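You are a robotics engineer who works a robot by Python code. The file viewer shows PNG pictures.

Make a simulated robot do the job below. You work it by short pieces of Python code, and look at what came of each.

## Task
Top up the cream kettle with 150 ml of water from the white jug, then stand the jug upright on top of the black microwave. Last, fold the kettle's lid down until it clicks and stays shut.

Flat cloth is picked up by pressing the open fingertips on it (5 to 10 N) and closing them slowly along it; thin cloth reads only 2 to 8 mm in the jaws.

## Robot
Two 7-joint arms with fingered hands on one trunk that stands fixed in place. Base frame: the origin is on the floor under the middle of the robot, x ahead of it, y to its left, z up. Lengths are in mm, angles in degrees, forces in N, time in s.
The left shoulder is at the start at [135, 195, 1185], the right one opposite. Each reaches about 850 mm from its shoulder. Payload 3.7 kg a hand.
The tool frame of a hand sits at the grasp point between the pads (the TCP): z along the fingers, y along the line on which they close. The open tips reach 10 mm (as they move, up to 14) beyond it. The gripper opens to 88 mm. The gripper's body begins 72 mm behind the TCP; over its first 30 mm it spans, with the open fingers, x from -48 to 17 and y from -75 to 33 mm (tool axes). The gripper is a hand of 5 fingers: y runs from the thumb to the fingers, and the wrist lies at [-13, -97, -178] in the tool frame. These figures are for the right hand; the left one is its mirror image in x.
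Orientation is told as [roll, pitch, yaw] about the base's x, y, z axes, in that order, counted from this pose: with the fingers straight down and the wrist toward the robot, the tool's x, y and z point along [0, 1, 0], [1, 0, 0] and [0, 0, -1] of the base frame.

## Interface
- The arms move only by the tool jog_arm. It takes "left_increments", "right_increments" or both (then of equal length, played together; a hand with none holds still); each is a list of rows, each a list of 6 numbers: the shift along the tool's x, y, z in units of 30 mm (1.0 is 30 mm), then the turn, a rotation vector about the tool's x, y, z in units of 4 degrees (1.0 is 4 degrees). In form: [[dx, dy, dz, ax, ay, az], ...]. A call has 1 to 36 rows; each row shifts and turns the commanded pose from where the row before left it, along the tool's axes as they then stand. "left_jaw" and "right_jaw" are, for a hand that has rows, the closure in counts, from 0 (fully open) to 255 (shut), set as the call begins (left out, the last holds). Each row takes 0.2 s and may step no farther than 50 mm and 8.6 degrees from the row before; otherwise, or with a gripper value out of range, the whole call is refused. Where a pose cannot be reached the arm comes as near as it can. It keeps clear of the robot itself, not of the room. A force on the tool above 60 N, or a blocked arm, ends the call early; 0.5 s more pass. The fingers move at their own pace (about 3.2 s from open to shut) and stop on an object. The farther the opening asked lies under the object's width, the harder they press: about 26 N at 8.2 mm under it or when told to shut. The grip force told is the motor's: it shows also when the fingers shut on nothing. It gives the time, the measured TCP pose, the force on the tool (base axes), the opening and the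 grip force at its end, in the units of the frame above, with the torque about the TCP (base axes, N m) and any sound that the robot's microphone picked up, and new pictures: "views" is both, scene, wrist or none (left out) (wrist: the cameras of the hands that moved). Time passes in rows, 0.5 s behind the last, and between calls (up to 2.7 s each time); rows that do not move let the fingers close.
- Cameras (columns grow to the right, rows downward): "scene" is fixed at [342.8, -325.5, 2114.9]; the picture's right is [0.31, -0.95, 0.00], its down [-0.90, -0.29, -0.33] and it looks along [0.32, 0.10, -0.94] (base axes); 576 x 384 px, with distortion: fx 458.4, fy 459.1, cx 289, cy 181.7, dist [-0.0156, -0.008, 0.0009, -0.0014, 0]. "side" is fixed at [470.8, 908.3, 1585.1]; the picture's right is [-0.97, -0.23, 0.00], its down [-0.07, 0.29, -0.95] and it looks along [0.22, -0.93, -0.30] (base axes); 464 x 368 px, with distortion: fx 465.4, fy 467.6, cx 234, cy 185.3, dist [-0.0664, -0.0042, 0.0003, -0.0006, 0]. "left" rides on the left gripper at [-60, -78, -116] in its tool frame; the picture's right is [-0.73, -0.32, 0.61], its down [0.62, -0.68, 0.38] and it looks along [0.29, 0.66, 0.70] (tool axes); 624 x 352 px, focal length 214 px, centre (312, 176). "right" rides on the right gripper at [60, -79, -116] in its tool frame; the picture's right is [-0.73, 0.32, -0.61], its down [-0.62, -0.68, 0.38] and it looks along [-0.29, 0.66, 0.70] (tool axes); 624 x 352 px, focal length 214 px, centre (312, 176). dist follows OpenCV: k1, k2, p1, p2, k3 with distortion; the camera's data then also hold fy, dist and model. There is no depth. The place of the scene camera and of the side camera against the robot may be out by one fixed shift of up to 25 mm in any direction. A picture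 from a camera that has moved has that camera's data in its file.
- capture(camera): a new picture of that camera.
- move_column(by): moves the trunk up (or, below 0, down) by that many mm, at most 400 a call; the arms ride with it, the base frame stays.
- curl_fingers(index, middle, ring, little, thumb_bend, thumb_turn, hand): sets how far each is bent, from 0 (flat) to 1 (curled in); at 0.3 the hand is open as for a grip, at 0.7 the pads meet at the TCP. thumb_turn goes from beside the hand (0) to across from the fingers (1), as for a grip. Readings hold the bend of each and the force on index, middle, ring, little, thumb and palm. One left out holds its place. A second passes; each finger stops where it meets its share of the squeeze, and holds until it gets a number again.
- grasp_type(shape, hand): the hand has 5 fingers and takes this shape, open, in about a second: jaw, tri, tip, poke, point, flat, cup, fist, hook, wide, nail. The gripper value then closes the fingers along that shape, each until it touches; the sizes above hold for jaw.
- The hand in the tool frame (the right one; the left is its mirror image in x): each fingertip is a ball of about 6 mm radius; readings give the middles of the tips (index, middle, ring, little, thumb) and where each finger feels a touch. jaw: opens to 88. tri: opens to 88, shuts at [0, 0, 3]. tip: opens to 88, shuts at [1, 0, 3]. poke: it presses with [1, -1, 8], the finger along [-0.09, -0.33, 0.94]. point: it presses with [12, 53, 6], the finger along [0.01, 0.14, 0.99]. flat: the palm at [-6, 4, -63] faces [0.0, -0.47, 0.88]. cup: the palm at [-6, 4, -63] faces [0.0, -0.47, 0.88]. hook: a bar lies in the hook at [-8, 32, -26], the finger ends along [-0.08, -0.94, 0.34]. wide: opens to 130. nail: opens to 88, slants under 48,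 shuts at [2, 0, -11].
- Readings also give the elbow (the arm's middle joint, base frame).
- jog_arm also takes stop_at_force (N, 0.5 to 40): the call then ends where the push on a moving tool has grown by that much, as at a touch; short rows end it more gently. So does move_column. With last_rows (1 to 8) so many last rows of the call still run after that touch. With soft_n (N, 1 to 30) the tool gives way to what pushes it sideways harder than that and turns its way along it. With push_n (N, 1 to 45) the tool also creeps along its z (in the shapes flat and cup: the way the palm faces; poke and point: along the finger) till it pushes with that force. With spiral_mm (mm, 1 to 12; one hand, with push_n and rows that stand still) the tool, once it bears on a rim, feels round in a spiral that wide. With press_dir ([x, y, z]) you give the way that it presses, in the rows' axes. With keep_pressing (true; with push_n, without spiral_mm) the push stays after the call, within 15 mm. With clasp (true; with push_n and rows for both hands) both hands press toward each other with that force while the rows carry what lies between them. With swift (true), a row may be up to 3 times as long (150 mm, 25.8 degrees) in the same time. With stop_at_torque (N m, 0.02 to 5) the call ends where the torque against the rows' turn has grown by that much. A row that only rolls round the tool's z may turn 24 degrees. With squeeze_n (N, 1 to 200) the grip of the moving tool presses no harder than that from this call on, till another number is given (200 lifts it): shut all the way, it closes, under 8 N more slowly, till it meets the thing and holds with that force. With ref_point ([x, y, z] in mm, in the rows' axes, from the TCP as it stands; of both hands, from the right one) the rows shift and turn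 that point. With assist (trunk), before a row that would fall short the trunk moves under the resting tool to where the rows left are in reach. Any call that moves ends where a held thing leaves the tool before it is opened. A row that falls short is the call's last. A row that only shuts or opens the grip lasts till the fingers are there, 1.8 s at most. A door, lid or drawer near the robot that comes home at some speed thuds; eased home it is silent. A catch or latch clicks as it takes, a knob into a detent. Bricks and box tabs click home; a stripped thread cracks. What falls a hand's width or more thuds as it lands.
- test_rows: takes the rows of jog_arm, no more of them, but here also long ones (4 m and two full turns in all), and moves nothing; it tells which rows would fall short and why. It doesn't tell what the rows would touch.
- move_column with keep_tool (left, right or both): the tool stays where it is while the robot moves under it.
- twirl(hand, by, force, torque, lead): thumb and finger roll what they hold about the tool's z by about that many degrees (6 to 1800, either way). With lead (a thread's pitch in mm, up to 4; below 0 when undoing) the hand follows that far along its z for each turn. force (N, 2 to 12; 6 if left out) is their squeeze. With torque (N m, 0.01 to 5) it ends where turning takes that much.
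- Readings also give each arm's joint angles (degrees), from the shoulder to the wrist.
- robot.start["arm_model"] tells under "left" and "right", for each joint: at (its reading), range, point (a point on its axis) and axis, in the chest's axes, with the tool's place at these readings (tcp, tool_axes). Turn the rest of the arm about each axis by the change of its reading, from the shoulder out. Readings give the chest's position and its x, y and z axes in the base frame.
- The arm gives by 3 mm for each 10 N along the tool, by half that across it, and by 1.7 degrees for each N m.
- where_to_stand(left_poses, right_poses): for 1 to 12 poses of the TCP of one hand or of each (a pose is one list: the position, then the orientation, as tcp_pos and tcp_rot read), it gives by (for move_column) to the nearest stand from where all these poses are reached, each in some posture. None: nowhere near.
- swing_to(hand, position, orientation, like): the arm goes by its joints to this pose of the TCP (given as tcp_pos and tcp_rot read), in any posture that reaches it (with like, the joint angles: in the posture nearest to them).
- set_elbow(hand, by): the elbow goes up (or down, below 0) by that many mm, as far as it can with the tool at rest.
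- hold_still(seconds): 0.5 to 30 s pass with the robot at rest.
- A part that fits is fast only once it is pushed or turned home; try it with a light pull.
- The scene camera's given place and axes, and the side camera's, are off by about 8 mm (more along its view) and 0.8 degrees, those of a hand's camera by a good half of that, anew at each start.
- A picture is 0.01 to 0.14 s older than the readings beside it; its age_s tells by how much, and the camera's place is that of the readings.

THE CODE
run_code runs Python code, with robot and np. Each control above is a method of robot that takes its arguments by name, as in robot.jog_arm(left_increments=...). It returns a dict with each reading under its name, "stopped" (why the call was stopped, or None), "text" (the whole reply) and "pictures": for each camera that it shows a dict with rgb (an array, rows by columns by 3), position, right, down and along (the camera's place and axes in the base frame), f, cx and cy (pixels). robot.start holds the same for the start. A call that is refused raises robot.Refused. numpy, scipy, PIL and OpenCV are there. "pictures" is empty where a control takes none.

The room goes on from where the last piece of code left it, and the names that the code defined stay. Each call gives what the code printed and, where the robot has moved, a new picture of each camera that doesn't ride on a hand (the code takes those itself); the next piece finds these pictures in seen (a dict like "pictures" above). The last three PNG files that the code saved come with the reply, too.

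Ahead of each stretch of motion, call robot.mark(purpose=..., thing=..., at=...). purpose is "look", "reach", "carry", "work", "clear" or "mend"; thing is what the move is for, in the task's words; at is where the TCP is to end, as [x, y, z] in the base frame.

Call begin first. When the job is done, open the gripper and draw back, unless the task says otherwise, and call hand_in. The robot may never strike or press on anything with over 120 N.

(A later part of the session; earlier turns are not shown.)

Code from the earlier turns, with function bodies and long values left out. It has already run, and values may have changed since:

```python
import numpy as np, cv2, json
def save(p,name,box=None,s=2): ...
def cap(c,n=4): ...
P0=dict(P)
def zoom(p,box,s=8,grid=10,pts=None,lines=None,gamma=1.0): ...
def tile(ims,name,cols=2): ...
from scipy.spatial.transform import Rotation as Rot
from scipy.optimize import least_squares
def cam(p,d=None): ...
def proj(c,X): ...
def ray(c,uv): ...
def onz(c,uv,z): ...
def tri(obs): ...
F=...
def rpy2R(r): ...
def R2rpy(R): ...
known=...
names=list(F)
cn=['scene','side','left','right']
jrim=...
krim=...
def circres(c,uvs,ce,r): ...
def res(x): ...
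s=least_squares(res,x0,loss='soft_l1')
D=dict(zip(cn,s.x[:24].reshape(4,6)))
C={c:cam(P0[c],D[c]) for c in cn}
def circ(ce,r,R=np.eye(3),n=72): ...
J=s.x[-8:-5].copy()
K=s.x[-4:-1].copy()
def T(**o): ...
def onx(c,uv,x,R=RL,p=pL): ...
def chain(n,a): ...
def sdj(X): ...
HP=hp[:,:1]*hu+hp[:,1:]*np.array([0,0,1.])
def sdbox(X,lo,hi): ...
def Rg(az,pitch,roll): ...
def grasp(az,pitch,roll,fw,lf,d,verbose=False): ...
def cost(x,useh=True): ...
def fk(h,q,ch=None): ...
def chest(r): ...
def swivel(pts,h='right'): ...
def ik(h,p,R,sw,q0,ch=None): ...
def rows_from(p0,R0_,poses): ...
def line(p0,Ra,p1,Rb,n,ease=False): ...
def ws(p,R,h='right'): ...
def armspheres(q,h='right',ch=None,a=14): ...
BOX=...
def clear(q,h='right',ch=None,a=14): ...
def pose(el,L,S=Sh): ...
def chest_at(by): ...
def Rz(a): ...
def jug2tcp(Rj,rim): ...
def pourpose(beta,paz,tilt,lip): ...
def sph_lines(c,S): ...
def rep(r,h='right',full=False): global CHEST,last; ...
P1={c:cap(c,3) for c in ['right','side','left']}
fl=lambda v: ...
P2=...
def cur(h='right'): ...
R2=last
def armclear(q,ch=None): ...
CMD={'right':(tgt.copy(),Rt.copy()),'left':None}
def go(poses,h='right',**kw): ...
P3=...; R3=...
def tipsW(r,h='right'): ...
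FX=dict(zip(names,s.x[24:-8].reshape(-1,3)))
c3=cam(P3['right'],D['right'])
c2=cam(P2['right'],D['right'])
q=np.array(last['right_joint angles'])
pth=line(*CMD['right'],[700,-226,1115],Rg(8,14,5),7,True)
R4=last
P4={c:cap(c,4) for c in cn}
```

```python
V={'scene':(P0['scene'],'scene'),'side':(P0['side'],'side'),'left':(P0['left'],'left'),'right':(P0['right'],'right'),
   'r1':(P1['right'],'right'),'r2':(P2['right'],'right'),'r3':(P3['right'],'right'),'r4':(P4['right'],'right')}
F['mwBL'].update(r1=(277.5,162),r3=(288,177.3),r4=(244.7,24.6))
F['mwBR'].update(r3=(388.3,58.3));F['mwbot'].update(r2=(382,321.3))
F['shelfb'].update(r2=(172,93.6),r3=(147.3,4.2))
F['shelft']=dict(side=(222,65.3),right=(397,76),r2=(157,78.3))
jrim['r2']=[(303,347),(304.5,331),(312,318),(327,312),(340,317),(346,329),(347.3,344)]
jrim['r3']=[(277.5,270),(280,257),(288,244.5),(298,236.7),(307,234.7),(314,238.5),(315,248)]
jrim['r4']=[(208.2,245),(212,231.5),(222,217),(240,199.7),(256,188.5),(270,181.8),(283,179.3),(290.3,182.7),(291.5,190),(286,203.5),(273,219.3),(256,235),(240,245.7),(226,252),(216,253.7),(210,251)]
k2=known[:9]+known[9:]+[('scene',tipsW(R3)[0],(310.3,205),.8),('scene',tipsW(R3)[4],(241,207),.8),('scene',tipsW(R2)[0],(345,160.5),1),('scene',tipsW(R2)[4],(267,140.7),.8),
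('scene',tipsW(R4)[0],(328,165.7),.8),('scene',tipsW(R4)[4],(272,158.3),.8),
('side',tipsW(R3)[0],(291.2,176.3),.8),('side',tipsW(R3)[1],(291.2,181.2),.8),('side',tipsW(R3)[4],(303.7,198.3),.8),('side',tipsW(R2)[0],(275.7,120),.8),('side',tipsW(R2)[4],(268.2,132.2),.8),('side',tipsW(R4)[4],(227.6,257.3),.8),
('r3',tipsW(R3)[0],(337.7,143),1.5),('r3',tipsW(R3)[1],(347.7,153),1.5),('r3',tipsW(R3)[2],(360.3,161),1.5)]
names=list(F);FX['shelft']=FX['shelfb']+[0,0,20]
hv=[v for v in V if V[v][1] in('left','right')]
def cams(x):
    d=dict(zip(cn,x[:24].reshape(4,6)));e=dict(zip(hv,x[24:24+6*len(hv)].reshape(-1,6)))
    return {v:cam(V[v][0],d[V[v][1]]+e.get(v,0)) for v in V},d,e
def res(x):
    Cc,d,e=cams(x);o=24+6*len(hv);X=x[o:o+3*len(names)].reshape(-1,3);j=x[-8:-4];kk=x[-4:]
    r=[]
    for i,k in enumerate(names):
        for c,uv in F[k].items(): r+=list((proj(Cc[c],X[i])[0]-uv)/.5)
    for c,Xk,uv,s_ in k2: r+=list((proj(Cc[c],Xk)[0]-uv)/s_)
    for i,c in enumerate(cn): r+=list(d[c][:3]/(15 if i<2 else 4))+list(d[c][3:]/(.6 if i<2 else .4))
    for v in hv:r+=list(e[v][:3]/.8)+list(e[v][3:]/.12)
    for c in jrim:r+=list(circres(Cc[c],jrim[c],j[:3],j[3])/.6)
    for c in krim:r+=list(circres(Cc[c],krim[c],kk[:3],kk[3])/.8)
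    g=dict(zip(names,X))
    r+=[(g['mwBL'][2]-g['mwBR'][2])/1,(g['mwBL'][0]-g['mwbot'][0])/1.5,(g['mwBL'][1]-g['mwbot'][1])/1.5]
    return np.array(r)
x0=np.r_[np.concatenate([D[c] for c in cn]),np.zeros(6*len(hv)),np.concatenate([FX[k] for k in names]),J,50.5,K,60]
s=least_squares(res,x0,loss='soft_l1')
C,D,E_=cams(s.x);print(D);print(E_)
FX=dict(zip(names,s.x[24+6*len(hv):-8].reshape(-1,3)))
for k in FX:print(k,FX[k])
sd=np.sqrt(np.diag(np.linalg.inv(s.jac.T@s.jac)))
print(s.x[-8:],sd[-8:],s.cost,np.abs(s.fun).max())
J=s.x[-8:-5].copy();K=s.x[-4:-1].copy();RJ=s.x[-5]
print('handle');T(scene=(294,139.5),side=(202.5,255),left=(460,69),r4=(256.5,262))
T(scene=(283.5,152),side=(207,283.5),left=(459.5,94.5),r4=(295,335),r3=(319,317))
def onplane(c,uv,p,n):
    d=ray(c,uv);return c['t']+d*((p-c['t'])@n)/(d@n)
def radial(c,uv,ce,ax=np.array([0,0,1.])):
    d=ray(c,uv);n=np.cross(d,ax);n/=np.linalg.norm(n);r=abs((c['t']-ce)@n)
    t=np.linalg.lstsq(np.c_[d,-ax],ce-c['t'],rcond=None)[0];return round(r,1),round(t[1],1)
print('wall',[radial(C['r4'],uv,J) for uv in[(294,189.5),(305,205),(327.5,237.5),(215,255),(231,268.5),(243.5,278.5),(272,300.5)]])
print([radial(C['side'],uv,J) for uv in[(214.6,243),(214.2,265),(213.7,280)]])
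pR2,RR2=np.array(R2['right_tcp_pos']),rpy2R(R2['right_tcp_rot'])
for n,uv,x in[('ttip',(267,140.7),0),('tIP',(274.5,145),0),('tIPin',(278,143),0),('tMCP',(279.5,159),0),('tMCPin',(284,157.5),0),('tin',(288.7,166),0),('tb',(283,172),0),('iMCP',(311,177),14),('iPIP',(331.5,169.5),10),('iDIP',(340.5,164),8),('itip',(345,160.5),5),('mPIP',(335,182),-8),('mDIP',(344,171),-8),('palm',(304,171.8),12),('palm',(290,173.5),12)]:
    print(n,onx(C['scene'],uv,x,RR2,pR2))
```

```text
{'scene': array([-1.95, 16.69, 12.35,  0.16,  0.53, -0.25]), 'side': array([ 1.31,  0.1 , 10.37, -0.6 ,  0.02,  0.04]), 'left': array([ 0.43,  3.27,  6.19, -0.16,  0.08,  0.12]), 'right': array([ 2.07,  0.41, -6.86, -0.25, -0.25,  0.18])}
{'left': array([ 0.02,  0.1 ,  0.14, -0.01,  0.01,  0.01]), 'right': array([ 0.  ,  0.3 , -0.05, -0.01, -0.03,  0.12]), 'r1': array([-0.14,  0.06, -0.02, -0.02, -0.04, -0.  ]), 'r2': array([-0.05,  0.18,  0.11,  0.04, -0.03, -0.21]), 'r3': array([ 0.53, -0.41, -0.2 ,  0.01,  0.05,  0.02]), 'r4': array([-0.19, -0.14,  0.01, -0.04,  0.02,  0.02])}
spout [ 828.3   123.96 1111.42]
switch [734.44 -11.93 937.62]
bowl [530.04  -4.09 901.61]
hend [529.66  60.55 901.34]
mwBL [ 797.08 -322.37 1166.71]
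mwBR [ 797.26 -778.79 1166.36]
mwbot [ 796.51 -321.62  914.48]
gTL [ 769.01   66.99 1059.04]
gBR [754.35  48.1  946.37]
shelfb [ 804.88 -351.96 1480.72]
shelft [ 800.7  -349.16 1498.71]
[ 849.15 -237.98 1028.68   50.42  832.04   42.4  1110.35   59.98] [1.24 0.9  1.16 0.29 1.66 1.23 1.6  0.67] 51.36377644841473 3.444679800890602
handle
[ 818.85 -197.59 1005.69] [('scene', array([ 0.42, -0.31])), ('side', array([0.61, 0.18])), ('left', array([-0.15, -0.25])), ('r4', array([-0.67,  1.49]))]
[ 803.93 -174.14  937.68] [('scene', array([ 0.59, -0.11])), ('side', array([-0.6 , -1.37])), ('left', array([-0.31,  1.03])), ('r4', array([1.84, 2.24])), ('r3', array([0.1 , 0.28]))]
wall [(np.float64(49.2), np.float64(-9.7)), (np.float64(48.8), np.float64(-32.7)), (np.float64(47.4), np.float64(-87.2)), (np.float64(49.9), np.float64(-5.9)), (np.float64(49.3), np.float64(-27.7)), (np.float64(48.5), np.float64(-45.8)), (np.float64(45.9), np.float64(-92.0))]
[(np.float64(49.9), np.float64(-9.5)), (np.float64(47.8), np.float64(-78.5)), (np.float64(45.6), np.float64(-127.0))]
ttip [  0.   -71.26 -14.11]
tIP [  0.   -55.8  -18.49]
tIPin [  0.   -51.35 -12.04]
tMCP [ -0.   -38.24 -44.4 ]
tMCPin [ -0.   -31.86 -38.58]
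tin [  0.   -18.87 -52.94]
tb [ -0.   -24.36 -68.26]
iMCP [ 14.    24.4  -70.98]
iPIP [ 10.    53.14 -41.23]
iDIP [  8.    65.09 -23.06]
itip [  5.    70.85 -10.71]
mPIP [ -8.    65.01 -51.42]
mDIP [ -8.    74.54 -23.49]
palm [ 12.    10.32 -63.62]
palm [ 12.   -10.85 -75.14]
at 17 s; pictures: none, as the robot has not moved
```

```python
KF={ # openings 0, 88, 129.5
'thumb':([[(0,-20,-89),(0,-22,-41),(0,-15,-11),(0,-7,3)],[(0,-20,-89),(0,-35,-43),(0,-44,-14.5),(0,-50.2,.4)],[(0,-20,-89),(0,-39,-44),(0,-55.6,-18),(-.4,-70.9,-12.9)]],[19,9,7.5,6]),
'index':([[(14,22,-73),(10,24,-28),(7,13,-8),(5,6,3)],[(14,22,-73),(10,42,-33),(7,48,-10),(5.3,49,2)],[(14,22,-73),(10,53,-42),(7.5,64.5,-24),(5,70,-12)]],[9,7,6,6]),
'middle':([[(-10,22,-76),(-9,38,-29),(-9,19,-5),(-9,6,3)],[(-10,22,-76),(-9,54,-38),(-9,54,-9),(-9,50,3)],[(-10,22,-76),(-9,65,-52),(-9,74,-24),(-9,71.6,-10.8)]],[9,7,6,6]),
'ring':([[(-29,20,-76),(-26,33,-29),(-24,17,-7),(-23,6,0)],[(-29,20,-76),(-26,48,-38),(-24,52,-12),(-23,50,0)],[(-29,20,-76),(-26,60,-51),(-24,71,-27),(-23.7,70.7,-14.2)]],[8,7,6,6]),
'little':([[(-41,12,-76),(-39,16,-37),(-37,12,-21),(-36,8,-10)],[(-41,12,-76),(-39,33,-43),(-37,43,-26),(-36,48,-16)],[(-41,12,-76),(-40,43,-53),(-39,57,-40),(-38.6,65.2,-31.7)]],[8,7,6,6])}
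AG=np.linspace(49.5,129.5,81)
def chain(n,w):
    kf,rs=KF[n];kf=np.array(kf,float);ws_=[0,88,129.5]
    L=[np.prod([(w-ws_[j])/(ws_[i]-ws_[j]) for j in range(3) if j!=i]) for i in range(3)]
    pts=np.tensordot(L,kf,1)
    u=np.r_[np.linspace(0,1,8)[:-1],np.linspace(1,2,13)[:-1],np.linspace(2,3,7)]
    return np.c_[[np.interp(u,range(4),pts[:,i]) for i in range(3)]].T,np.interp(u,range(4),rs)
clear.__defaults__=('right',None,125)
CH={n:np.array([chain(n,a)[0] for a in AG]) for n in KF};CR={n:chain(n,0)[1] for n in KF}
palm=np.array([(x,y,-65+(y-4)*.5) for x in np.linspace(-46,15,7) for y in np.linspace(-55,12,8)])
def sdj(X):
    r=np.hypot(X[...,0],X[...,1]);dr=r-(50.1+np.minimum(X[...,2],0)*.034);dz=X[...,2]
    return np.hypot(np.maximum(dr,0),np.maximum(dz,0))+np.minimum(np.maximum(dr,dz),0)
MW=([446,-779,898],[797.5,-322,1166.5]);BOX['mw']=MW
ha=np.radians(126);hu=np.array([np.cos(ha),np.sin(ha),0])
hp=np.array([(49,-23),(68,-24),(80,-36),(80,-90),(74,-97),(47,-99)],float)
hp=np.c_[[np.interp(np.linspace(0,5,61),range(6),hp[:,i]) for i in range(2)]].T
HP=hp[:,:1]*hu+hp[:,1:]*np.array([0,0,1.])
def grasp(az,pitch,roll,fw,lf,d,verbose=False):
    R=Rg(az,pitch,roll);t=Rz(az)@[fw,lf,-d]
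    con={};hc=99;op=99;mc=99
    for n in KF:
        W=CH[n]@R.T+t;dd=sdj(W)-CR[n];m=dd.min(1)
        op=min(op,m[-1])
        i=np.where(m>0)[0]
        if len(i)==0: return None
        i=i[0];k=dd[i].argmin();q=W[i,k]
        g=np.array([sdj(q+e*.1)-sdj(q-e*.1) for e in np.eye(3)]);g/=np.linalg.norm(g)
        if i>0: con[n]=(q-g*sdj(q),-g,AG[i],k)
        if n=='thumb':hc=min(hc,(np.linalg.norm(W[[i,-1],:,None]-HP,axis=-1)-CR[n][:,None]-6).min())
        mc=min(mc,(sdbox(W[-1]+J,*MW)-CR[n]).min())
    Wp=palm@R.T+t;pc=sdj(Wp).min()
    if not all(n in con for n in['thumb','index','middle','ring']):return None
    pf=np.mean([con[n][0] for n in['index','middle','ring']],0);nf=np.mean([con[n][1] for n in['index','middle','ring']],0);nf/=np.linalg.norm(nf)
    l=pf-con['thumb'][0];l/=np.linalg.norm(l)
    a1=np.degrees(np.arccos(l@con['thumb'][1]));a2=np.degrees(np.arccos(-l@nf))
    if verbose:
        for n in con:print(n,con[n])
    return dict(a1=a1,a2=a2,hc=hc,pc=pc,op=op,mc=mc,tz=con['thumb'][0][2],iz=con['index'][0][2])
for fw in (-6,-3,0,3,6,9,12,15):
    row=''
    for lf in (-8,-5,-2,1,4,7,10,13):
        g=grasp(14,13,6,fw,lf,58)
        row+=('%4.1f/%4.1f/%4.1f  '%(g['a1'],g['op'],g['pc']) if g else '      --        ')
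    print(fw,row)
tile([zoom(P4['right'],(195,170,360,352),4,0,lines=[proj(C['r4'],HP+J),proj(C['r4'],circ(J,50.4)),proj(C['r4'],circ(J-[0,0,129],45.5))]),zoom(P0['scene'],(275,103,345,173),10,lines=[proj(C['scene'],HP+J)]),zoom(P0['right'],(208,118,278,188),10,lines=[proj(C['right'],HP+J)]),zoom(P0['side'],(165,225,235,295),10,lines=[proj(C['side'],HP+J)])],'a.png')
```

```text
-6       --              --        22.9/ 1.8/13.9  21.9/ 4.3/13.4  21.0/ 6.7/13.1  20.6/ 6.1/13.0  21.2/ 3.7/12.9  19.1/ 1.4/13.1  
-3       --              --        24.4/ 0.1/10.9  22.1/ 2.6/10.5  21.5/ 5.0/10.1  20.8/ 4.0/10.0  18.9/ 1.9/ 9.9        --        
0       --              --              --        23.5/ 0.8/ 7.5  21.6/ 3.2/ 7.2  22.4/ 1.8/ 7.0        --              --        
3       --              --              --              --        24.6/ 1.3/ 4.2        --              --              --        
6       --              --              --              --              --              --              --              --        
9       --              --              --              --              --              --              --              --        
12       --              --              --              --              --              --              --              --        
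15       --              --              --              --              --              --              --              --
at 17 s; pictures: a.png
```

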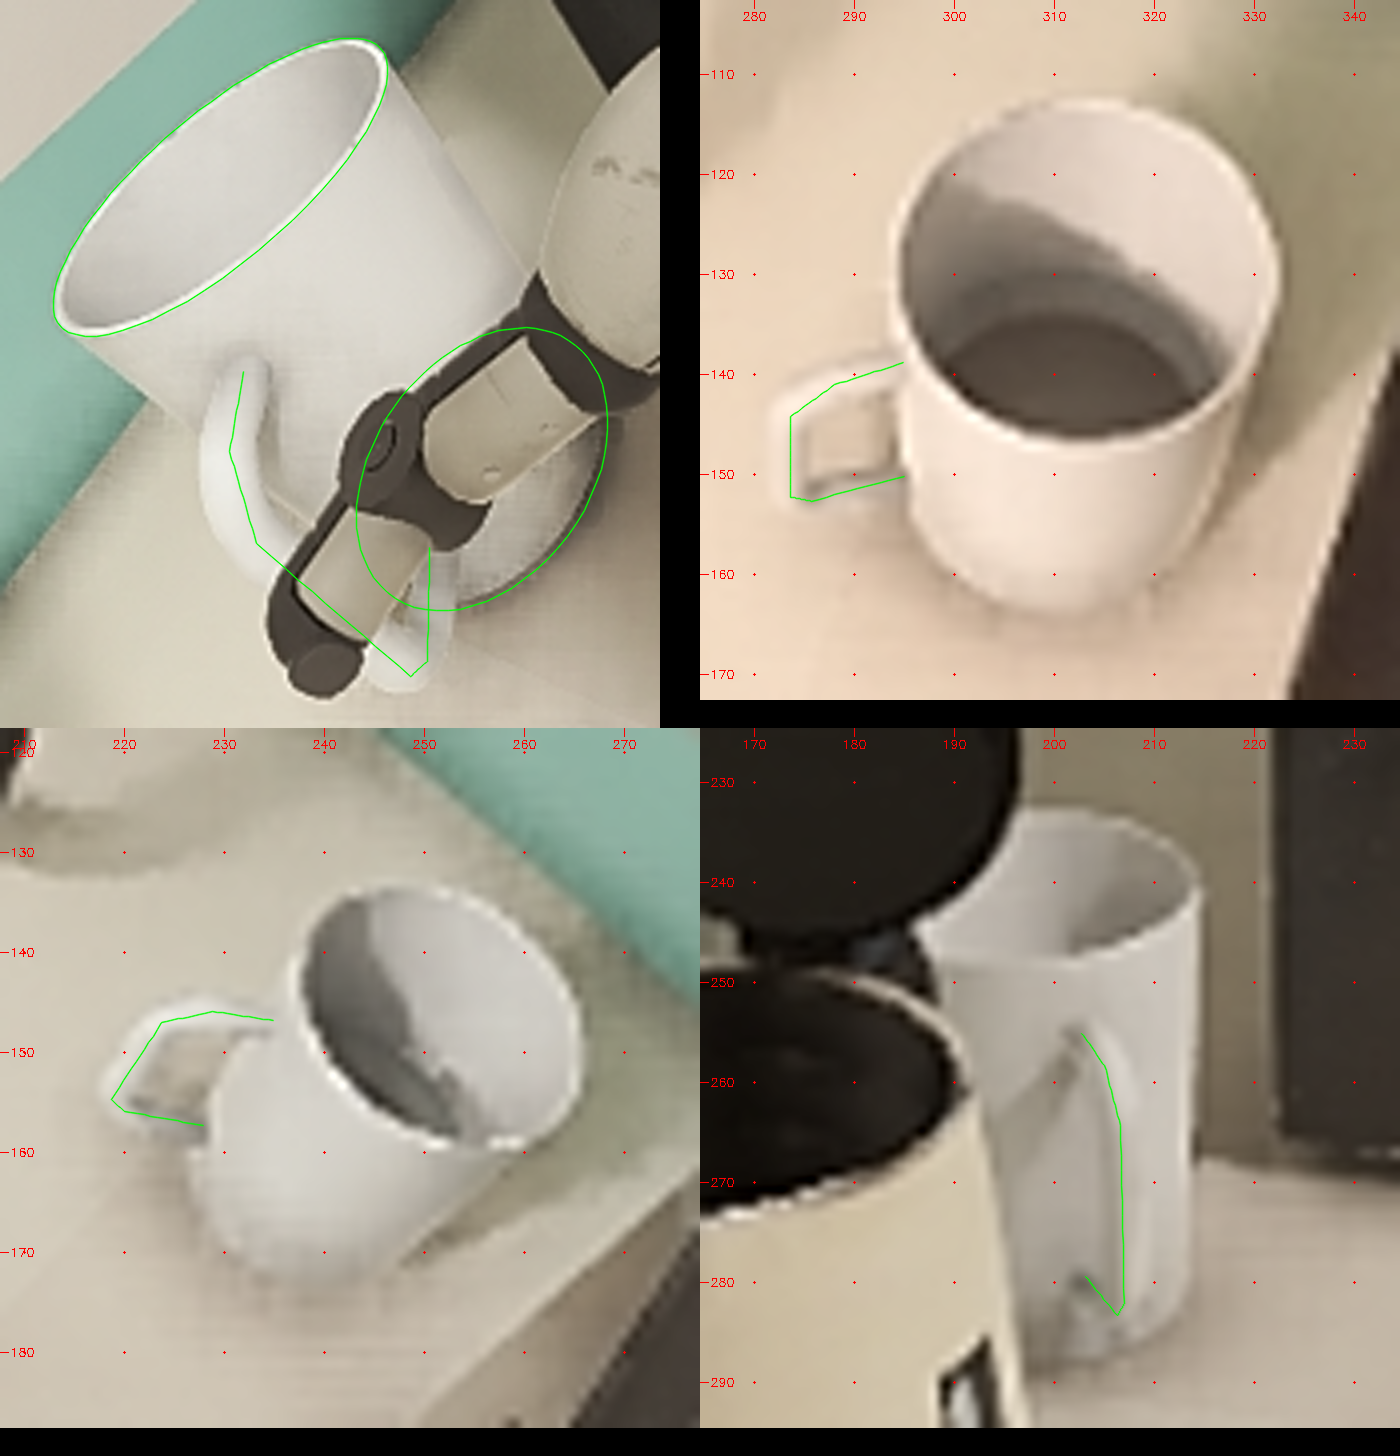

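```python
def sdj(X):
    r=np.hypot(X[...,0],X[...,1]);dr=r-(50.1+np.minimum(X[...,2],0)*.038);dz=X[...,2]
    return np.hypot(np.maximum(dr,0),np.maximum(dz,0))+np.minimum(np.maximum(dr,dz),0)
for pt,d in((13,58),(8,62)):
  for fw in (-21,-18,-15,-12,-9,-6,-3):
    row=''
    for lf in (-8,-4,0,4,7,10,13,16):
        g=grasp(14,pt,6,fw,lf,d)
        row+=('%4.1f/%4.1f/%4.1f  '%(g['a1'],g['op'],g['hc']) if g else '      --        ')
    print(fw,row)
def plan_view(items,s=4):
    im=np.full((200*s,220*s,3),255,np.uint8);f=lambda p:(int((110-p[1])*s),int((60-p[0])*s))
    cv2.circle(im,f([0,0]),int(47.8*s),(0,0,0),1);cv2.circle(im,f(hu*80),6*s,(0,0,0),-1);cv2.line(im,f(hu*48),f(hu*80),(150,150,150),1)
    cv2.rectangle(im,f([MW[1][0]-J[0],MW[1][1]-J[1]]),f([-200,-200]),(80,80,80),-1)
    for (p,R,w,col) in items:
        for n in KF:
            q,r=chain(n,w[n] if isinstance(w,dict) else w)
            for a,b in zip(q@R.T+p-J,r):cv2.circle(im,f(a),int(b*s),col,1)
    return im
def gpose(g):return J+Rz(g[0])@[g[3],g[4],-g[5]],Rg(*g[:3])
def closed(g):
    p,R=gpose(g);return {n:AG[np.where((sdj(CH[n]@R.T+p-J)-CR[n]).min(1)>0)[0][0]] for n in KF}
ims=[]
for g in[(14,12,6,-6,7,58),(14,12,6,-10,0,58)]:
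    print(grasp(*g,verbose=True));ims.append(plan_view([(*gpose(g),129.5,(255,190,190)),(*gpose(g),closed(g),(0,0,255))]))
tile(ims,'a.png')
```

```text
-21 31.0/ 6.0/-0.0  29.7/ 9.2/-3.7  25.6/12.4/-7.0  22.9/15.7/-8.3  23.1/14.9/-7.6  23.4/12.3/-6.8  23.8/ 9.7/-6.1  24.4/ 7.1/-5.3  
-18 27.9/ 4.2/-0.6  27.9/ 7.4/-4.6  25.4/10.7/-8.5  22.8/13.9/-11.1  21.6/13.5/-10.3  20.5/10.8/-9.5  20.9/ 8.2/-8.6  21.5/ 5.6/-8.2  
-15 24.8/ 2.4/-0.4  24.8/ 5.7/-4.2  25.1/ 8.9/-7.9  22.7/12.2/-9.7  20.2/11.9/-10.6  19.1/ 9.4/-10.9  18.1/ 6.8/-10.6  19.0/ 4.1/-10.7  
-12 23.1/ 0.7/ 0.6  21.8/ 3.9/-2.9  22.4/ 7.2/-5.7  22.8/10.4/-7.3  20.8/10.0/-8.4  19.8/ 7.6/-9.3  17.4/ 5.3/-10.0  16.5/ 2.7/-11.1  
-9       --        21.8/ 2.2/-0.9  19.7/ 5.4/-3.0  20.6/ 8.7/-4.5  21.0/ 8.1/-5.6  20.7/ 5.8/-6.6  19.8/ 3.4/-7.8  17.6/ 1.1/-9.6  
-6       --        23.8/ 0.4/ 1.5  21.8/ 3.7/-0.2  21.1/ 7.0/-1.8  20.6/ 6.2/-2.9  21.2/ 3.9/-4.0  19.0/ 1.6/-5.6        --        
-3       --              --        23.3/ 2.0/ 2.5  21.2/ 5.2/ 1.0  20.8/ 4.1/-0.1  18.9/ 2.0/-1.5        --              --        
-21 30.6/ 6.3/ 0.2  27.9/ 9.4/-3.5  25.2/12.7/-6.8  22.5/15.9/-8.1  22.7/15.5/-7.5  23.0/12.9/-6.8  23.4/10.3/-6.1  24.0/ 7.7/-5.3  
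-18 27.5/ 4.4/-0.4  27.5/ 7.7/-4.4  25.1/10.9/-8.3  22.4/14.2/-10.9  21.2/14.1/-10.3  20.1/11.5/-9.6  20.5/ 8.8/-8.8  21.1/ 6.2/-8.0  
-15 24.4/ 2.7/-0.3  24.5/ 5.9/-4.2  24.8/ 9.2/-7.9  22.4/12.5/-9.8  19.8/12.7/-10.8  18.7/10.1/-11.4  17.7/ 7.4/-11.2  18.2/ 4.8/-10.6  
-12 22.8/ 0.9/ 0.6  21.5/ 4.2/-2.9  21.8/ 7.5/-5.8  22.2/10.7/-7.5  20.2/11.2/-8.7  17.7/ 8.7/-9.8  16.7/ 6.0/-10.7  15.7/ 3.4/-11.3  
-9       --        20.1/ 2.5/-0.9  19.5/ 5.7/-3.1  19.9/ 9.0/-4.7  20.4/ 9.4/-5.8  18.5/ 7.0/-6.9  17.6/ 4.6/-8.0  16.7/ 2.0/-9.1  
-6       --        21.4/ 0.7/ 1.4  19.4/ 4.0/-0.3  20.6/ 7.3/-2.0  19.8/ 7.5/-3.2  20.4/ 5.2/-4.3  18.2/ 2.8/-5.4  17.4/ 0.4/-8.0  
-3       --              --        21.2/ 2.3/ 2.4  19.5/ 5.5/ 0.8  18.7/ 5.7/-0.4  18.1/ 3.3/-1.5  18.8/ 0.9/-4.0        --        
thumb (array([-27.78,  38.95, -59.34]), array([ 0.58, -0.81,  0.04]), np.float64(89.5), np.int64(19))
index (array([-14.64, -46.37, -38.78]), array([0.3 , 0.95, 0.04]), np.float64(115.5), np.int64(15))
middle (array([  2.88, -47.73, -59.87]), array([-0.06,  1.  ,  0.04]), np.float64(106.5), np.int64(25))
ring (array([ -1.25, -47.28, -73.63]), array([0.03, 1.  , 0.04]), np.float64(101.5), np.int64(25))
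little (array([-15.63, -44.21, -84.43]), array([0.33, 0.94, 0.04]), np.float64(88.5), np.int64(25))
{'a1': np.float64(20.273065417772063), 'a2': np.float64(20.690243377780153), 'hc': np.float64(-2.9891660119728556), 'pc': np.float64(13.605280032212619), 'op': np.float64(6.47494038762296), 'mc': np.float64(9.475434343889166), 'tz': np.float64(-59.33937422644293), 'iz': np.float64(-38.78073222800815)}
thumb (array([-31.64,  35.87, -59.57]), array([ 0.66, -0.75,  0.04]), np.float64(105.5), np.int64(19))
index (array([ -0.4 , -48.37, -45.36]), array([0.01, 1.  , 0.04]), np.float64(99.5), np.int64(23))
middle (array([  2.78, -47.68, -61.45]), array([-0.06,  1.  ,  0.04]), np.float64(92.5), np.int64(25))
ring (array([ -1.41, -47.22, -75.05]), array([0.03, 1.  , 0.04]), np.float64(86.5), np.int64(25))
little (array([-15.6 , -44.18, -85.4 ]), array([0.33, 0.94, 0.04]), np.float64(72.5), np.int64(25))
{'a1': np.float64(20.693567960079328), 'a2': np.float64(20.584665224343283), 'hc': np.float64(-3.965568928092768), 'pc': np.float64(18.18677673994239), 'op': np.float64(6.056087960847535), 'mc': np.float64(1.9707510020534862), 'tz': np.float64(-59.56845312943793), 'iz': np.float64(-45.36380278332709)}
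at 17 s; pictures: a.png
```

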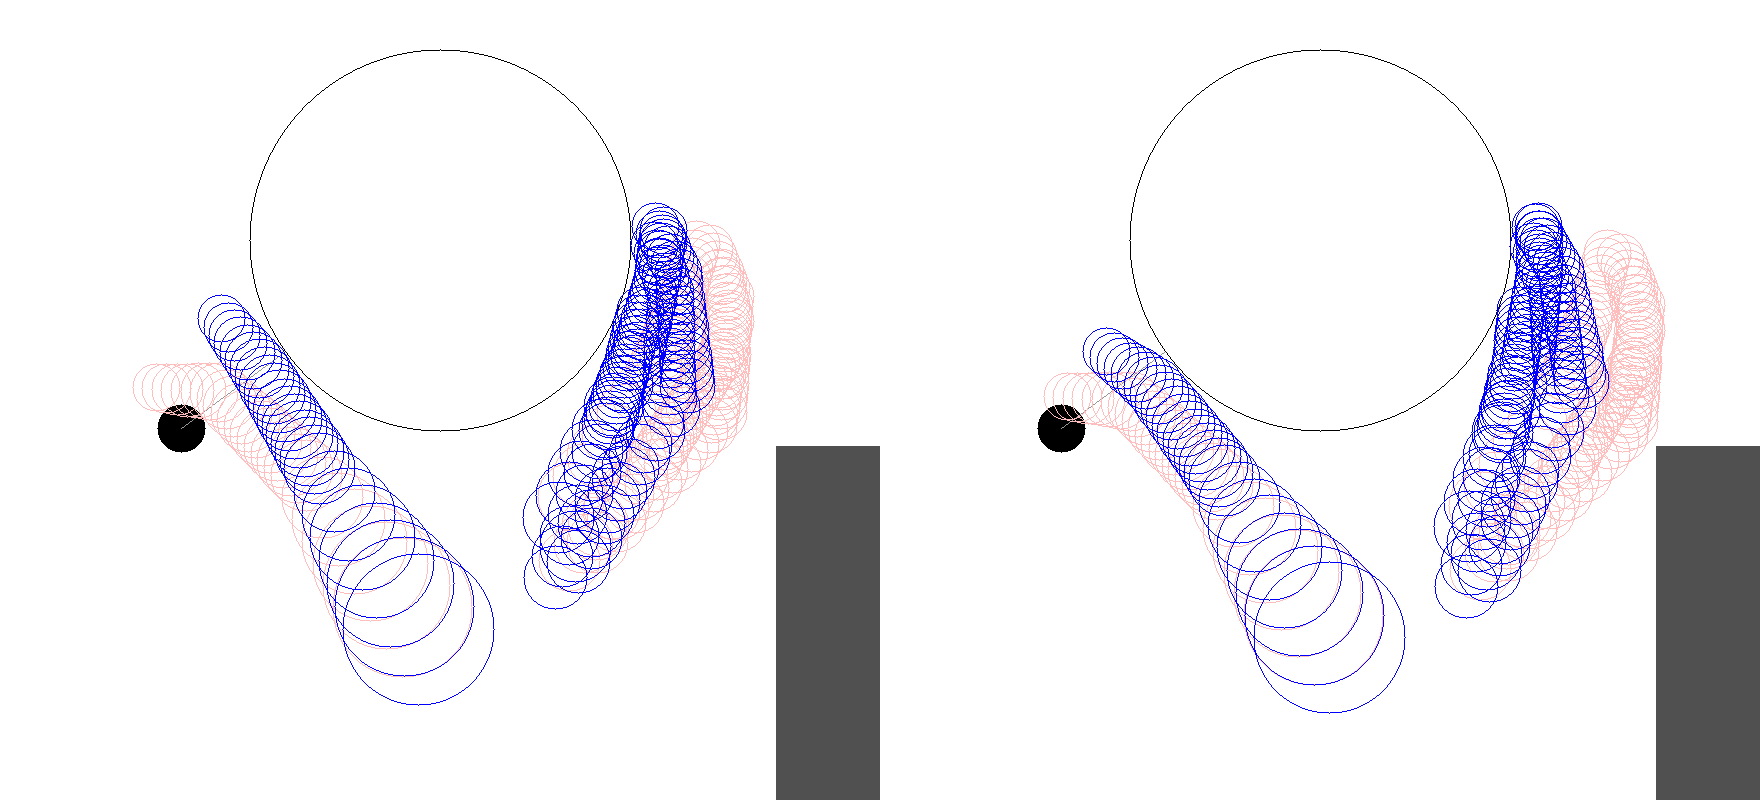

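```python
from scipy import ndimage
AZ=np.arange(-12,25,3.);XS=np.arange(-80,1,2.);YS=np.arange(-20,25,1.);PT,RO,DD=12,6,58
def cfield(wt,wf):
    o=np.zeros((len(AZ),len(XS),len(YS),3))
    G=np.stack(list(np.meshgrid(XS,YS,indexing='ij'))+[np.full((len(XS),len(YS)),-DD)],-1)[:,:,None,:]
    tp,tr=chain('thumb',wt);fp=np.concatenate([chain(n,wf)[0] for n in list(KF)[1:]]);fr=np.concatenate([CR[n] for n in list(KF)[1:]])
    for i,az in enumerate(AZ):
        R=Rg(az,PT,RO);Tt=G+tp@R.T;Ff=G+fp@R.T
        o[i,...,0]=np.minimum((sdj(Tt)-tr).min(-1),(sdj(Ff)-fr).min(-1))
        o[i,...,1]=(np.linalg.norm(Tt[...,:2]-hu[:2]*80,axis=-1)-tr-6).min(-1)
        o[i,...,2]=(sdbox(Ff+J,*MW)-fr).min(-1)
    return o
CF={}
for wt,wf in[(100,100),(108,108),(114,114),(120,120),(88,115),(84,125)]:
    o=CF[wt,wf]=cfield(wt,wf);m=o.min(-1)
    for th in (4.5,3.5,2.5,1.5):
        lab,_=ndimage.label(m>th,np.ones((3,3,3)));ids=set(lab[:,0].ravel())-{0}
        idx=np.argwhere(np.isin(lab,list(ids))&(XS[None,:,None]>-28))
        best=None
        for i,j,k in idx:
            f,l,_=Rz(-AZ[i])@[XS[j],YS[k],0];g=grasp(AZ[i],PT,RO,f,l,DD)
            if g and(best is None or g['a1']<best[0]):best=(round(g['a1'],1),AZ[i],round(f,1),round(l,1),o[i,j,k])
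        print(wt,wf,th,best)
```

```text
100 100 4.5 (np.float64(25.4), np.float64(9.0), np.float64(-22.4), np.float64(-0.5), array([ 4.76,  7.36, 10.43]))
100 100 3.5 (np.float64(25.0), np.float64(21.0), np.float64(-23.4), np.float64(0.4), array([4.32, 9.62, 4.35]))
100 100 2.5 (np.float64(23.8), np.float64(-3.0), np.float64(-22.1), np.float64(1.8), array([ 2.5 ,  2.77, 23.35]))
100 100 1.5 (np.float64(23.6), np.float64(12.0), np.float64(-21.9), np.float64(2.6), array([ 1.72,  4.61, 10.79]))
108 108 4.5 (np.float64(24.7), np.float64(3.0), np.float64(-15.9), np.float64(1.8), array([ 4.88,  5.21, 16.49]))
108 108 3.5 (np.float64(22.8), np.float64(24.0), np.float64(-18.1), np.float64(3.7), array([3.87, 4.01, 7.06]))
108 108 2.5 (np.float64(20.7), np.float64(18.0), np.float64(-9.8), np.float64(2.1), array([ 2.56,  5.19, 13.09]))
108 108 1.5 (np.float64(19.0), np.float64(24.0), np.float64(-7.7), np.float64(2.3), array([ 1.67,  4.48, 13.55]))
114 114 4.5 None
114 114 3.5 None
114 114 2.5 (np.float64(19.0), np.float64(9.0), np.float64(-7.7), np.float64(2.2), array([ 3.22,  7.52, 12.41]))
114 114 1.5 (np.float64(19.0), np.float64(9.0), np.float64(-7.7), np.float64(2.2), array([ 3.22,  7.52, 12.41]))
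120 120 4.5 None
120 120 3.5 None
120 120 2.5 (np.float64(24.1), np.float64(24.0), np.float64(-21.9), np.float64(9.8), array([7.06, 2.55, 3.44]))
120 120 1.5 (np.float64(19.0), np.float64(9.0), np.float64(-7.7), np.float64(2.2), array([ 4.63,  5.52, 10.  ]))
88 115 4.5 (np.float64(20.7), np.float64(21.0), np.float64(-18.7), np.float64(7.2), array([4.95, 8.34, 6.96]))
88 115 3.5 (np.float64(20.1), np.float64(24.0), np.float64(-16.4), np.float64(7.3), array([3.96, 9.02, 8.24]))
88 115 2.5 (np.float64(19.4), np.float64(21.0), np.float64(-14.2), np.float64(7.6), array([ 2.88,  8.92, 10.54]))
88 115 1.5 (np.float64(19.4), np.float64(3.0), np.float64(-15.6), np.float64(8.8), array([ 2.23,  3.57, 20.7 ]))
84 125 4.5 (np.float64(17.7), np.float64(18.0), np.float64(-13.1), np.float64(11.6), array([4.53, 7.06, 9.6 ]))
84 125 3.5 (np.float64(17.7), np.float64(21.0), np.float64(-14.3), np.float64(13.0), array([3.85, 5.7 , 9.3 ]))
84 125 2.5 (np.float64(17.1), np.float64(24.0), np.float64(-13.6), np.float64(13.7), array([ 2.88,  5.15, 10.1 ]))
84 125 1.5 (np.float64(16.9), np.float64(12.0), np.float64(-11.4), np.float64(13.7), array([ 1.94,  4.22, 15.64]))
at 17 s; pictures: none, as the robot has not moved
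```

```python
o=cfield(111,111);m=o.min(-1)
for j in range(0,len(XS),2):
    s_=''
    for i in (5,7,8,9,10,11):
        k=m[i,j].argmax();s_+='az%2d y%3d %4.1f | '%(AZ[i],YS[k],m[i,j,k])
    print(XS[j],s_)
for g in [(12,12,6,-10,2.5,58),(12,12,3,-10,2.5,58),(12,12,0,-10,2.5,58),(12,12,6,-8,2.5,58)]:
    print(grasp(*g,verbose=True))
    for sw in (20,30,40):
        q,e=ik('right',*gpose(g),sw,last['right_joint angles']);print(sw,q.round(),round(e,1),np.round(armclear(q)))
```

```text
-80.0 az 3 y 23 34.0 | az 9 y 19 30.0 | az12 y 18 27.3 | az15 y 18 24.7 | az18 y 16 22.3 | az21 y 15 20.1 | 
-76.0 az 3 y 23 30.4 | az 9 y 17 27.6 | az12 y 16 25.3 | az15 y 15 22.7 | az18 y 14 20.3 | az21 y 13 18.1 | 
-72.0 az 3 y 23 26.8 | az 9 y 15 25.3 | az12 y 14 23.1 | az15 y 13 20.7 | az18 y 12 18.3 | az21 y 11 16.1 | 
-68.0 az 3 y 23 23.3 | az 9 y 13 23.2 | az12 y 12 21.1 | az15 y 11 18.7 | az18 y 10 16.3 | az21 y 10 14.1 | 
-64.0 az 3 y 22 19.9 | az 9 y 11 21.0 | az12 y 10 19.3 | az15 y  9 16.7 | az18 y  9 14.7 | az21 y  8 12.7 | 
-60.0 az 3 y 22 16.6 | az 9 y 12 17.3 | az12 y  8 17.3 | az15 y  8 15.3 | az18 y  7 13.3 | az21 y  6 11.1 | 
-56.0 az 3 y 22 13.3 | az 9 y 13 13.7 | az12 y  7 15.6 | az15 y  6 13.7 | az18 y  6 11.6 | az21 y  5  9.9 | 
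-52.0 az 3 y 22  9.9 | az 9 y 14 10.3 | az12 y  3 11.7 | az15 y  5 12.4 | az18 y  4 10.3 | az21 y  4  8.5 | 
-48.0 az 3 y 22  6.6 | az 9 y 15  6.9 | az12 y  0  8.4 | az15 y  4 10.8 | az18 y  3  9.3 | az21 y  3  7.3 | 
-44.0 az 3 y 22  3.3 | az 9 y -6  4.6 | az12 y -3  5.9 | az15 y  0  7.7 | az18 y  2  8.3 | az21 y  2  6.4 | 
-40.0 az 3 y-10  1.9 | az 9 y -8  3.0 | az12 y -5  3.9 | az15 y -2  5.1 | az18 y  1  7.0 | az21 y  1  5.7 | 
-36.0 az 3 y-10  1.8 | az 9 y -9  2.1 | az12 y -7  2.3 | az15 y -4  3.2 | az18 y -1  4.4 | az21 y  0  5.1 | 
-32.0 az 3 y-10  2.7 | az 9 y -9  2.0 | az12 y -7  1.4 | az15 y -6  1.7 | az18 y -3  2.7 | az21 y -1  4.1 | 
-28.0 az 3 y -9  4.1 | az 9 y -9  2.1 | az12 y -8  1.3 | az15 y -6  1.2 | az18 y -4  1.4 | az21 y -3  2.3 | 
-24.0 az 3 y -7  5.0 | az 9 y -8  3.0 | az12 y -7  1.6 | az15 y -6  1.0 | az18 y -5  1.2 | az21 y -5  2.4 | 
-20.0 az 3 y -3  5.3 | az 9 y -7  4.1 | az12 y -6  2.6 | az15 y -6  2.0 | az18 y -6  2.3 | az21 y -6  3.2 | 
-16.0 az 3 y  0  5.3 | az 9 y -2  4.4 | az12 y -4  3.9 | az15 y -6  3.7 | az18 y -7  3.8 | az21 y -7  4.1 | 
-12.0 az 3 y  2  4.5 | az 9 y  1  4.2 | az12 y  0  4.6 | az15 y -2  3.6 | az18 y -3  3.2 | az21 y -4  3.3 | 
-8.0 az 3 y  2  2.7 | az 9 y  1  2.5 | az12 y  1  2.7 | az15 y  0  2.3 | az18 y  0  2.6 | az21 y  0  2.4 | 
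-4.0 az 3 y  2  0.6 | az 9 y  2  0.7 | az12 y  2  0.5 | az15 y  2  0.3 | az18 y  1  0.4 | az21 y  1  0.5 | 
0.0 az 3 y  3 -1.5 | az 9 y  3 -1.6 | az12 y  3 -1.7 | az15 y  3 -1.7 | az18 y  3 -1.7 | az21 y  3 -1.8 | 
thumb (array([-29.89,  37.34, -59.47]), array([ 0.62, -0.78,  0.04]), np.float64(98.5), np.int64(19))
index (array([ -3.25, -48.28, -44.93]), array([0.07, 1.  , 0.04]), np.float64(103.5), np.int64(23))
middle (array([  0.01, -47.78, -60.9 ]), array([-0.  ,  1.  ,  0.04]), np.float64(97.5), np.int64(25))
ring (array([ -4.06, -47.09, -74.59]), array([0.09, 1.  , 0.04]), np.float64(91.5), np.int64(25))
little (array([-18.07, -43.23, -85.16]), array([0.39, 0.92, 0.04]), np.float64(76.5), np.int64(25))
{'a1': np.float64(20.945702244435793), 'a2': np.float64(20.883239168201317), 'hc': np.float64(-2.928138731421937), 'pc': np.float64(17.894882338715533), 'op': np.float64(8.103416072699332), 'mc': np.float64(3.8651834885297287), 'tz': np.float64(-59.46791519029299), 'iz': np.float64(-44.9336733125682)}
20 [ 52.   6. -20.  48. -64. -37. 163.] 0.0 [56. 29.]
30 [ 53.  10. -29.  48. -58. -40. 166.] 0.0 [45. 33.]
40 [ 56.  13. -39.  48. -51. -44. 169.] 0.0 [32. 37.]
thumb (array([-29.94,  37.42, -57.  ]), array([ 0.62, -0.78,  0.04]), np.float64(98.5), np.int64(19))
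index (array([ -1.23, -48.23, -48.61]), array([0.03, 1.  , 0.04]), np.float64(102.5), np.int64(24))
middle (array([ -0.04, -47.67, -63.81]), array([0.  , 1.  , 0.04]), np.float64(97.5), np.int64(25))
ring (array([ -4.38, -46.95, -77.32]), array([0.09, 0.99, 0.04]), np.float64(92.5), np.int64(25))
little (array([-18.64, -42.9 , -87.47]), array([0.4 , 0.92, 0.04]), np.float64(78.5), np.int64(25))
{'a1': np.float64(21.303123168881356), 'a2': np.float64(20.588783642299102), 'hc': np.float64(-3.030519200148417), 'pc': np.float64(18.07574887658206), 'op': np.float64(7.915251484850174), 'mc': np.float64(3.5412474766125595), 'tz': np.float64(-57.00128368067456), 'iz': np.float64(-48.6109274000802)}
20 [ 52.   7. -20.  49. -60. -37. 161.] 0.0 [55. 32.]
30 [ 53.  10. -29.  49. -53. -40. 165.] 0.0 [44. 36.]
40 [ 56.  14. -39.  49. -47. -44. 169.] 0.0 [30. 40.]
thumb (array([-29.99,  37.51, -54.51]), array([ 0.62, -0.78,  0.04]), np.float64(99.5), np.int64(19))
index (array([ -0.98, -48.13, -51.59]), array([0.02, 1.  , 0.04]), np.float64(101.5), np.int64(24))
middle (array([ -0.11, -47.56, -66.7 ]), array([0.  , 1.  , 0.04]), np.float64(97.5), np.int64(25))
ring (array([ -4.83, -46.81, -80.  ]), array([0.1 , 0.99, 0.04]), np.float64(94.5), np.int64(25))
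little (array([-19.23, -42.54, -89.75]), array([0.41, 0.91, 0.04]), np.float64(81.5), np.int64(25))
{'a1': np.float64(22.490575635356382), 'a2': np.float64(21.208467218311753), 'hc': np.float64(-2.925755221649867), 'pc': np.float64(18.28750368721844), 'op': np.float64(7.61998832862222), 'mc': np.float64(3.3733474744432375), 'tz': np.float64(-54.51382606479053), 'iz': np.float64(-51.5873988490925)}
20 [ 52.   7. -20.  50. -55. -37. 159.] 0.0 [53. 35.]
30 [ 53.  11. -29.  50. -49. -41. 163.] 0.0 [42. 39.]
40 [ 56.  14. -39.  50. -44. -44. 168.] 0.0 [28. 44.]
thumb (array([-28.55,  38.38, -59.51]), array([ 0.6 , -0.8 ,  0.04]), np.float64(101.5), np.int64(19))
index (array([ -3.44, -48.3 , -44.14]), array([0.07, 1.  , 0.04]), np.float64(104.5), np.int64(22))
middle (array([  1.74, -47.75, -60.92]), array([-0.04,  1.  ,  0.04]), np.float64(97.5), np.int64(25))
ring (array([ -2.47, -47.2 , -74.5 ]), array([0.05, 1.  , 0.04]), np.float64(92.5), np.int64(25))
little (array([-16.63, -43.81, -85.04]), array([0.35, 0.93, 0.04]), np.float64(78.5), np.int64(25))
{'a1': np.float64(19.288060282187608), 'a2': np.float64(19.25920935922869), 'hc': np.float64(-1.1672747507009138), 'pc': np.float64(15.904870667940187), 'op': np.float64(6.932994171470057), 'mc': np.float64(4.960885957434554), 'tz': np.float64(-59.50875028554623), 'iz': np.float64(-44.13929037338343)}
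20 [ 52.   6. -20.  47. -65. -36. 163.] 0.0 [57. 30.]
30 [ 54.  10. -29.  47. -58. -40. 166.] 0.0 [46. 33.]
40 [ 56.  13. -39.  47. -52. -43. 170.] 0.0 [33. 38.]
at 17 s; pictures: none, as the robot has not moved
```

```python
PT,RO,DD=14,5,58
def clr(az,x,y,w,d=58):
    R=Rg(az,PT,RO);G=np.array([x,y,-d])
    tp,tr=chain('thumb',w);fp=np.concatenate([chain(n,w)[0] for n in list(KF)[1:]]);fr=np.concatenate([CR[n] for n in list(KF)[1:]])
    Tt=G+tp@R.T;Ff=G+fp@R.T
    return np.array([(sdj(Tt)-tr).min(),(sdj(Ff)-fr).min(),(np.linalg.norm(Tt[:,None]-HP,axis=-1)-tr[:,None]-6).min(),(sdbox(Ff+J,*MW)-fr).min()])
for az in (9,13):
    for x in (-60,-50,-44,-38,-34,-30,-26,-22,-18,-14,-10,-7):
        b=max((clr(az,x,y,w).min(),y,w) for y in range(-10,10) for w in (92,96,100,104,108,112,116,120))
        b2=max((clr(az,x,y,98).min(),y) for y in range(-10,10))
        print(az,x,np.round(b,1),np.round(b2,1))
```

```text
9 -60 [ 17.4   9.  116. ] [14. -1.]
9 -50 [ 11.6   9.  120. ] [ 9. -6.]
9 -44 [ 9.2 -7.  92. ] [ 7.3 -7. ]
9 -38 [ 8.7 -8.  92. ] [ 6.8 -8. ]
9 -34 [ 7.6 -8.  96. ] [ 6.9 -8. ]
9 -30 [ 7.1 -7.  96. ] [ 7. -8.]
9 -26 [  6.4  -6.  100. ] [ 5.8 -5. ]
9 -22 [  5.2  -4.  104. ] [ 3.8 -4. ]
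9 -18 [  4.8  -3.  108. ] [ 2. -3.]
9 -14 [  4.8  -1.  112. ] [ 0. -2.]
9 -10 [  4.9   1.  116. ] [-1.7 -1. ]
9 -7 [  4.8   3.  120. ] [-2.6  0. ]
13 -60 [ 16.8   9.  112. ] [14.4  2. ]
13 -50 [ 14.7   9.  120. ] [10.1 -2. ]
13 -44 [  9.6   9.  120. ] [ 7.9 -5. ]
13 -38 [ 7. -6. 96.] [ 6.4 -6. ]
13 -34 [ 6.5 -7.  96. ] [ 5.9 -7. ]
13 -30 [ 5.9 -7.  96. ] [ 5.9 -7. ]
13 -26 [  5.8  -6.  100. ] [ 5.9 -7. ]
13 -22 [  5.1  -6.  104. ] [ 4.1 -6. ]
13 -18 [  4.4  -5.  108. ] [ 1.8 -4. ]
13 -14 [  4.1  -1.  108. ] [ 0.1 -3. ]
13 -10 [  3.9  -1.  116. ] [-1.4 -1. ]
13 -7 [  3.8   1.  120. ] [-2.5  0. ]
at 17 s; pictures: none, as the robot has not moved
```

```python
from scipy.interpolate import PchipInterpolator
def spline(keys,ns):
    # keys: [(p,R)], ns: rows per leg
    t=np.r_[0,np.cumsum(ns)];pp=PchipInterpolator(t,np.array([k[0] for k in keys],float))
    Ra=keys[0][1];rv=PchipInterpolator(t,np.array([Rot.from_matrix(k[1]@Ra.T).as_rotvec() for k in keys]))
    return [(pp(i),Rot.from_rotvec(rv(i)).as_matrix()@Ra) for i in range(1,t[-1]+1)]
RG=Rg(10,14,5);cnt=lambda w:int(round(255*(1-w/130)))
pth=spline([CMD['right'],(J+[-64,-1,-46],RG),(J+[-46,-6.5,-58],RG),(J+[-28,-6.7,-58],RG)],[5,3,3])
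r=go(pth,jaw=cnt(98))
R5=last;P5={c:cap(c,4) for c in cn}
cr=cam(P5['right'],D['right'])
tile([zoom(P5['right'],(120,60,400,352),3,20,lines=[proj(cr,HP+J),proj(cr,circ(J,50.4))],gamma=1.5),zoom(P5['scene'],(265,105,350,190),10,pts=proj(C['scene'],tipsW(R5))),zoom(P5['left'],(425,35,510,125),10),zoom(P5['side'],(180,215,260,295),10)],'a.png')
```

```text
{'stopped': None, 'time_s': 19.6, 'right_tcp_pos': [820.3, -244.0, 971.2], 'right_tcp_rot': [75.9, -5.1, -80.1], 'right_force': [0.0, -0.2, -0.1], 'right_wrist_torque': [0.0, 0.03, -0.01], 'right_gripper_width': 97.5, 'right_grip_force': 0.0, 'right_shape': 'wide', 'right_bend': [0.28, 0.27, 0.26, 0.23, 0.17, 0.97], 'right_finger forces': [0.1, 0.1, 0.0, 0.0, 0.0, 0.1], 'right_fingertips': [[4.9, 54.0, -1.3], [-9.2, 54.8, 0.4], [-23.1, 55.4, -2.0], [-35.8, 52.4, -18.7], [-0.9, -54.9, -0.4]], 'right_joint angles': [48.8, 9.7, -23.8, 56.4, -53.7, -43.4, 155.6], 'right_elbow': [328.6, -237.0, 1007.3], "right joints allow a turn about the tool's z of": [190.0, -40.0], 'trunk travel left (down, up)': [-260.0, 155.0], 'chest position': [73.6, -0.5, 1245.7]}
swivel 24.7 fk err [ 0.75 -0.75  1.22] {'a_mw': 42, 'a_counter': 29, 'h_mw': -1, 'h_counter': 44}
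track err [-0.85  0.68  0.52] [-0.12  0.08 -0.11]
at 20 s; pictures: scene, side, a.png
```

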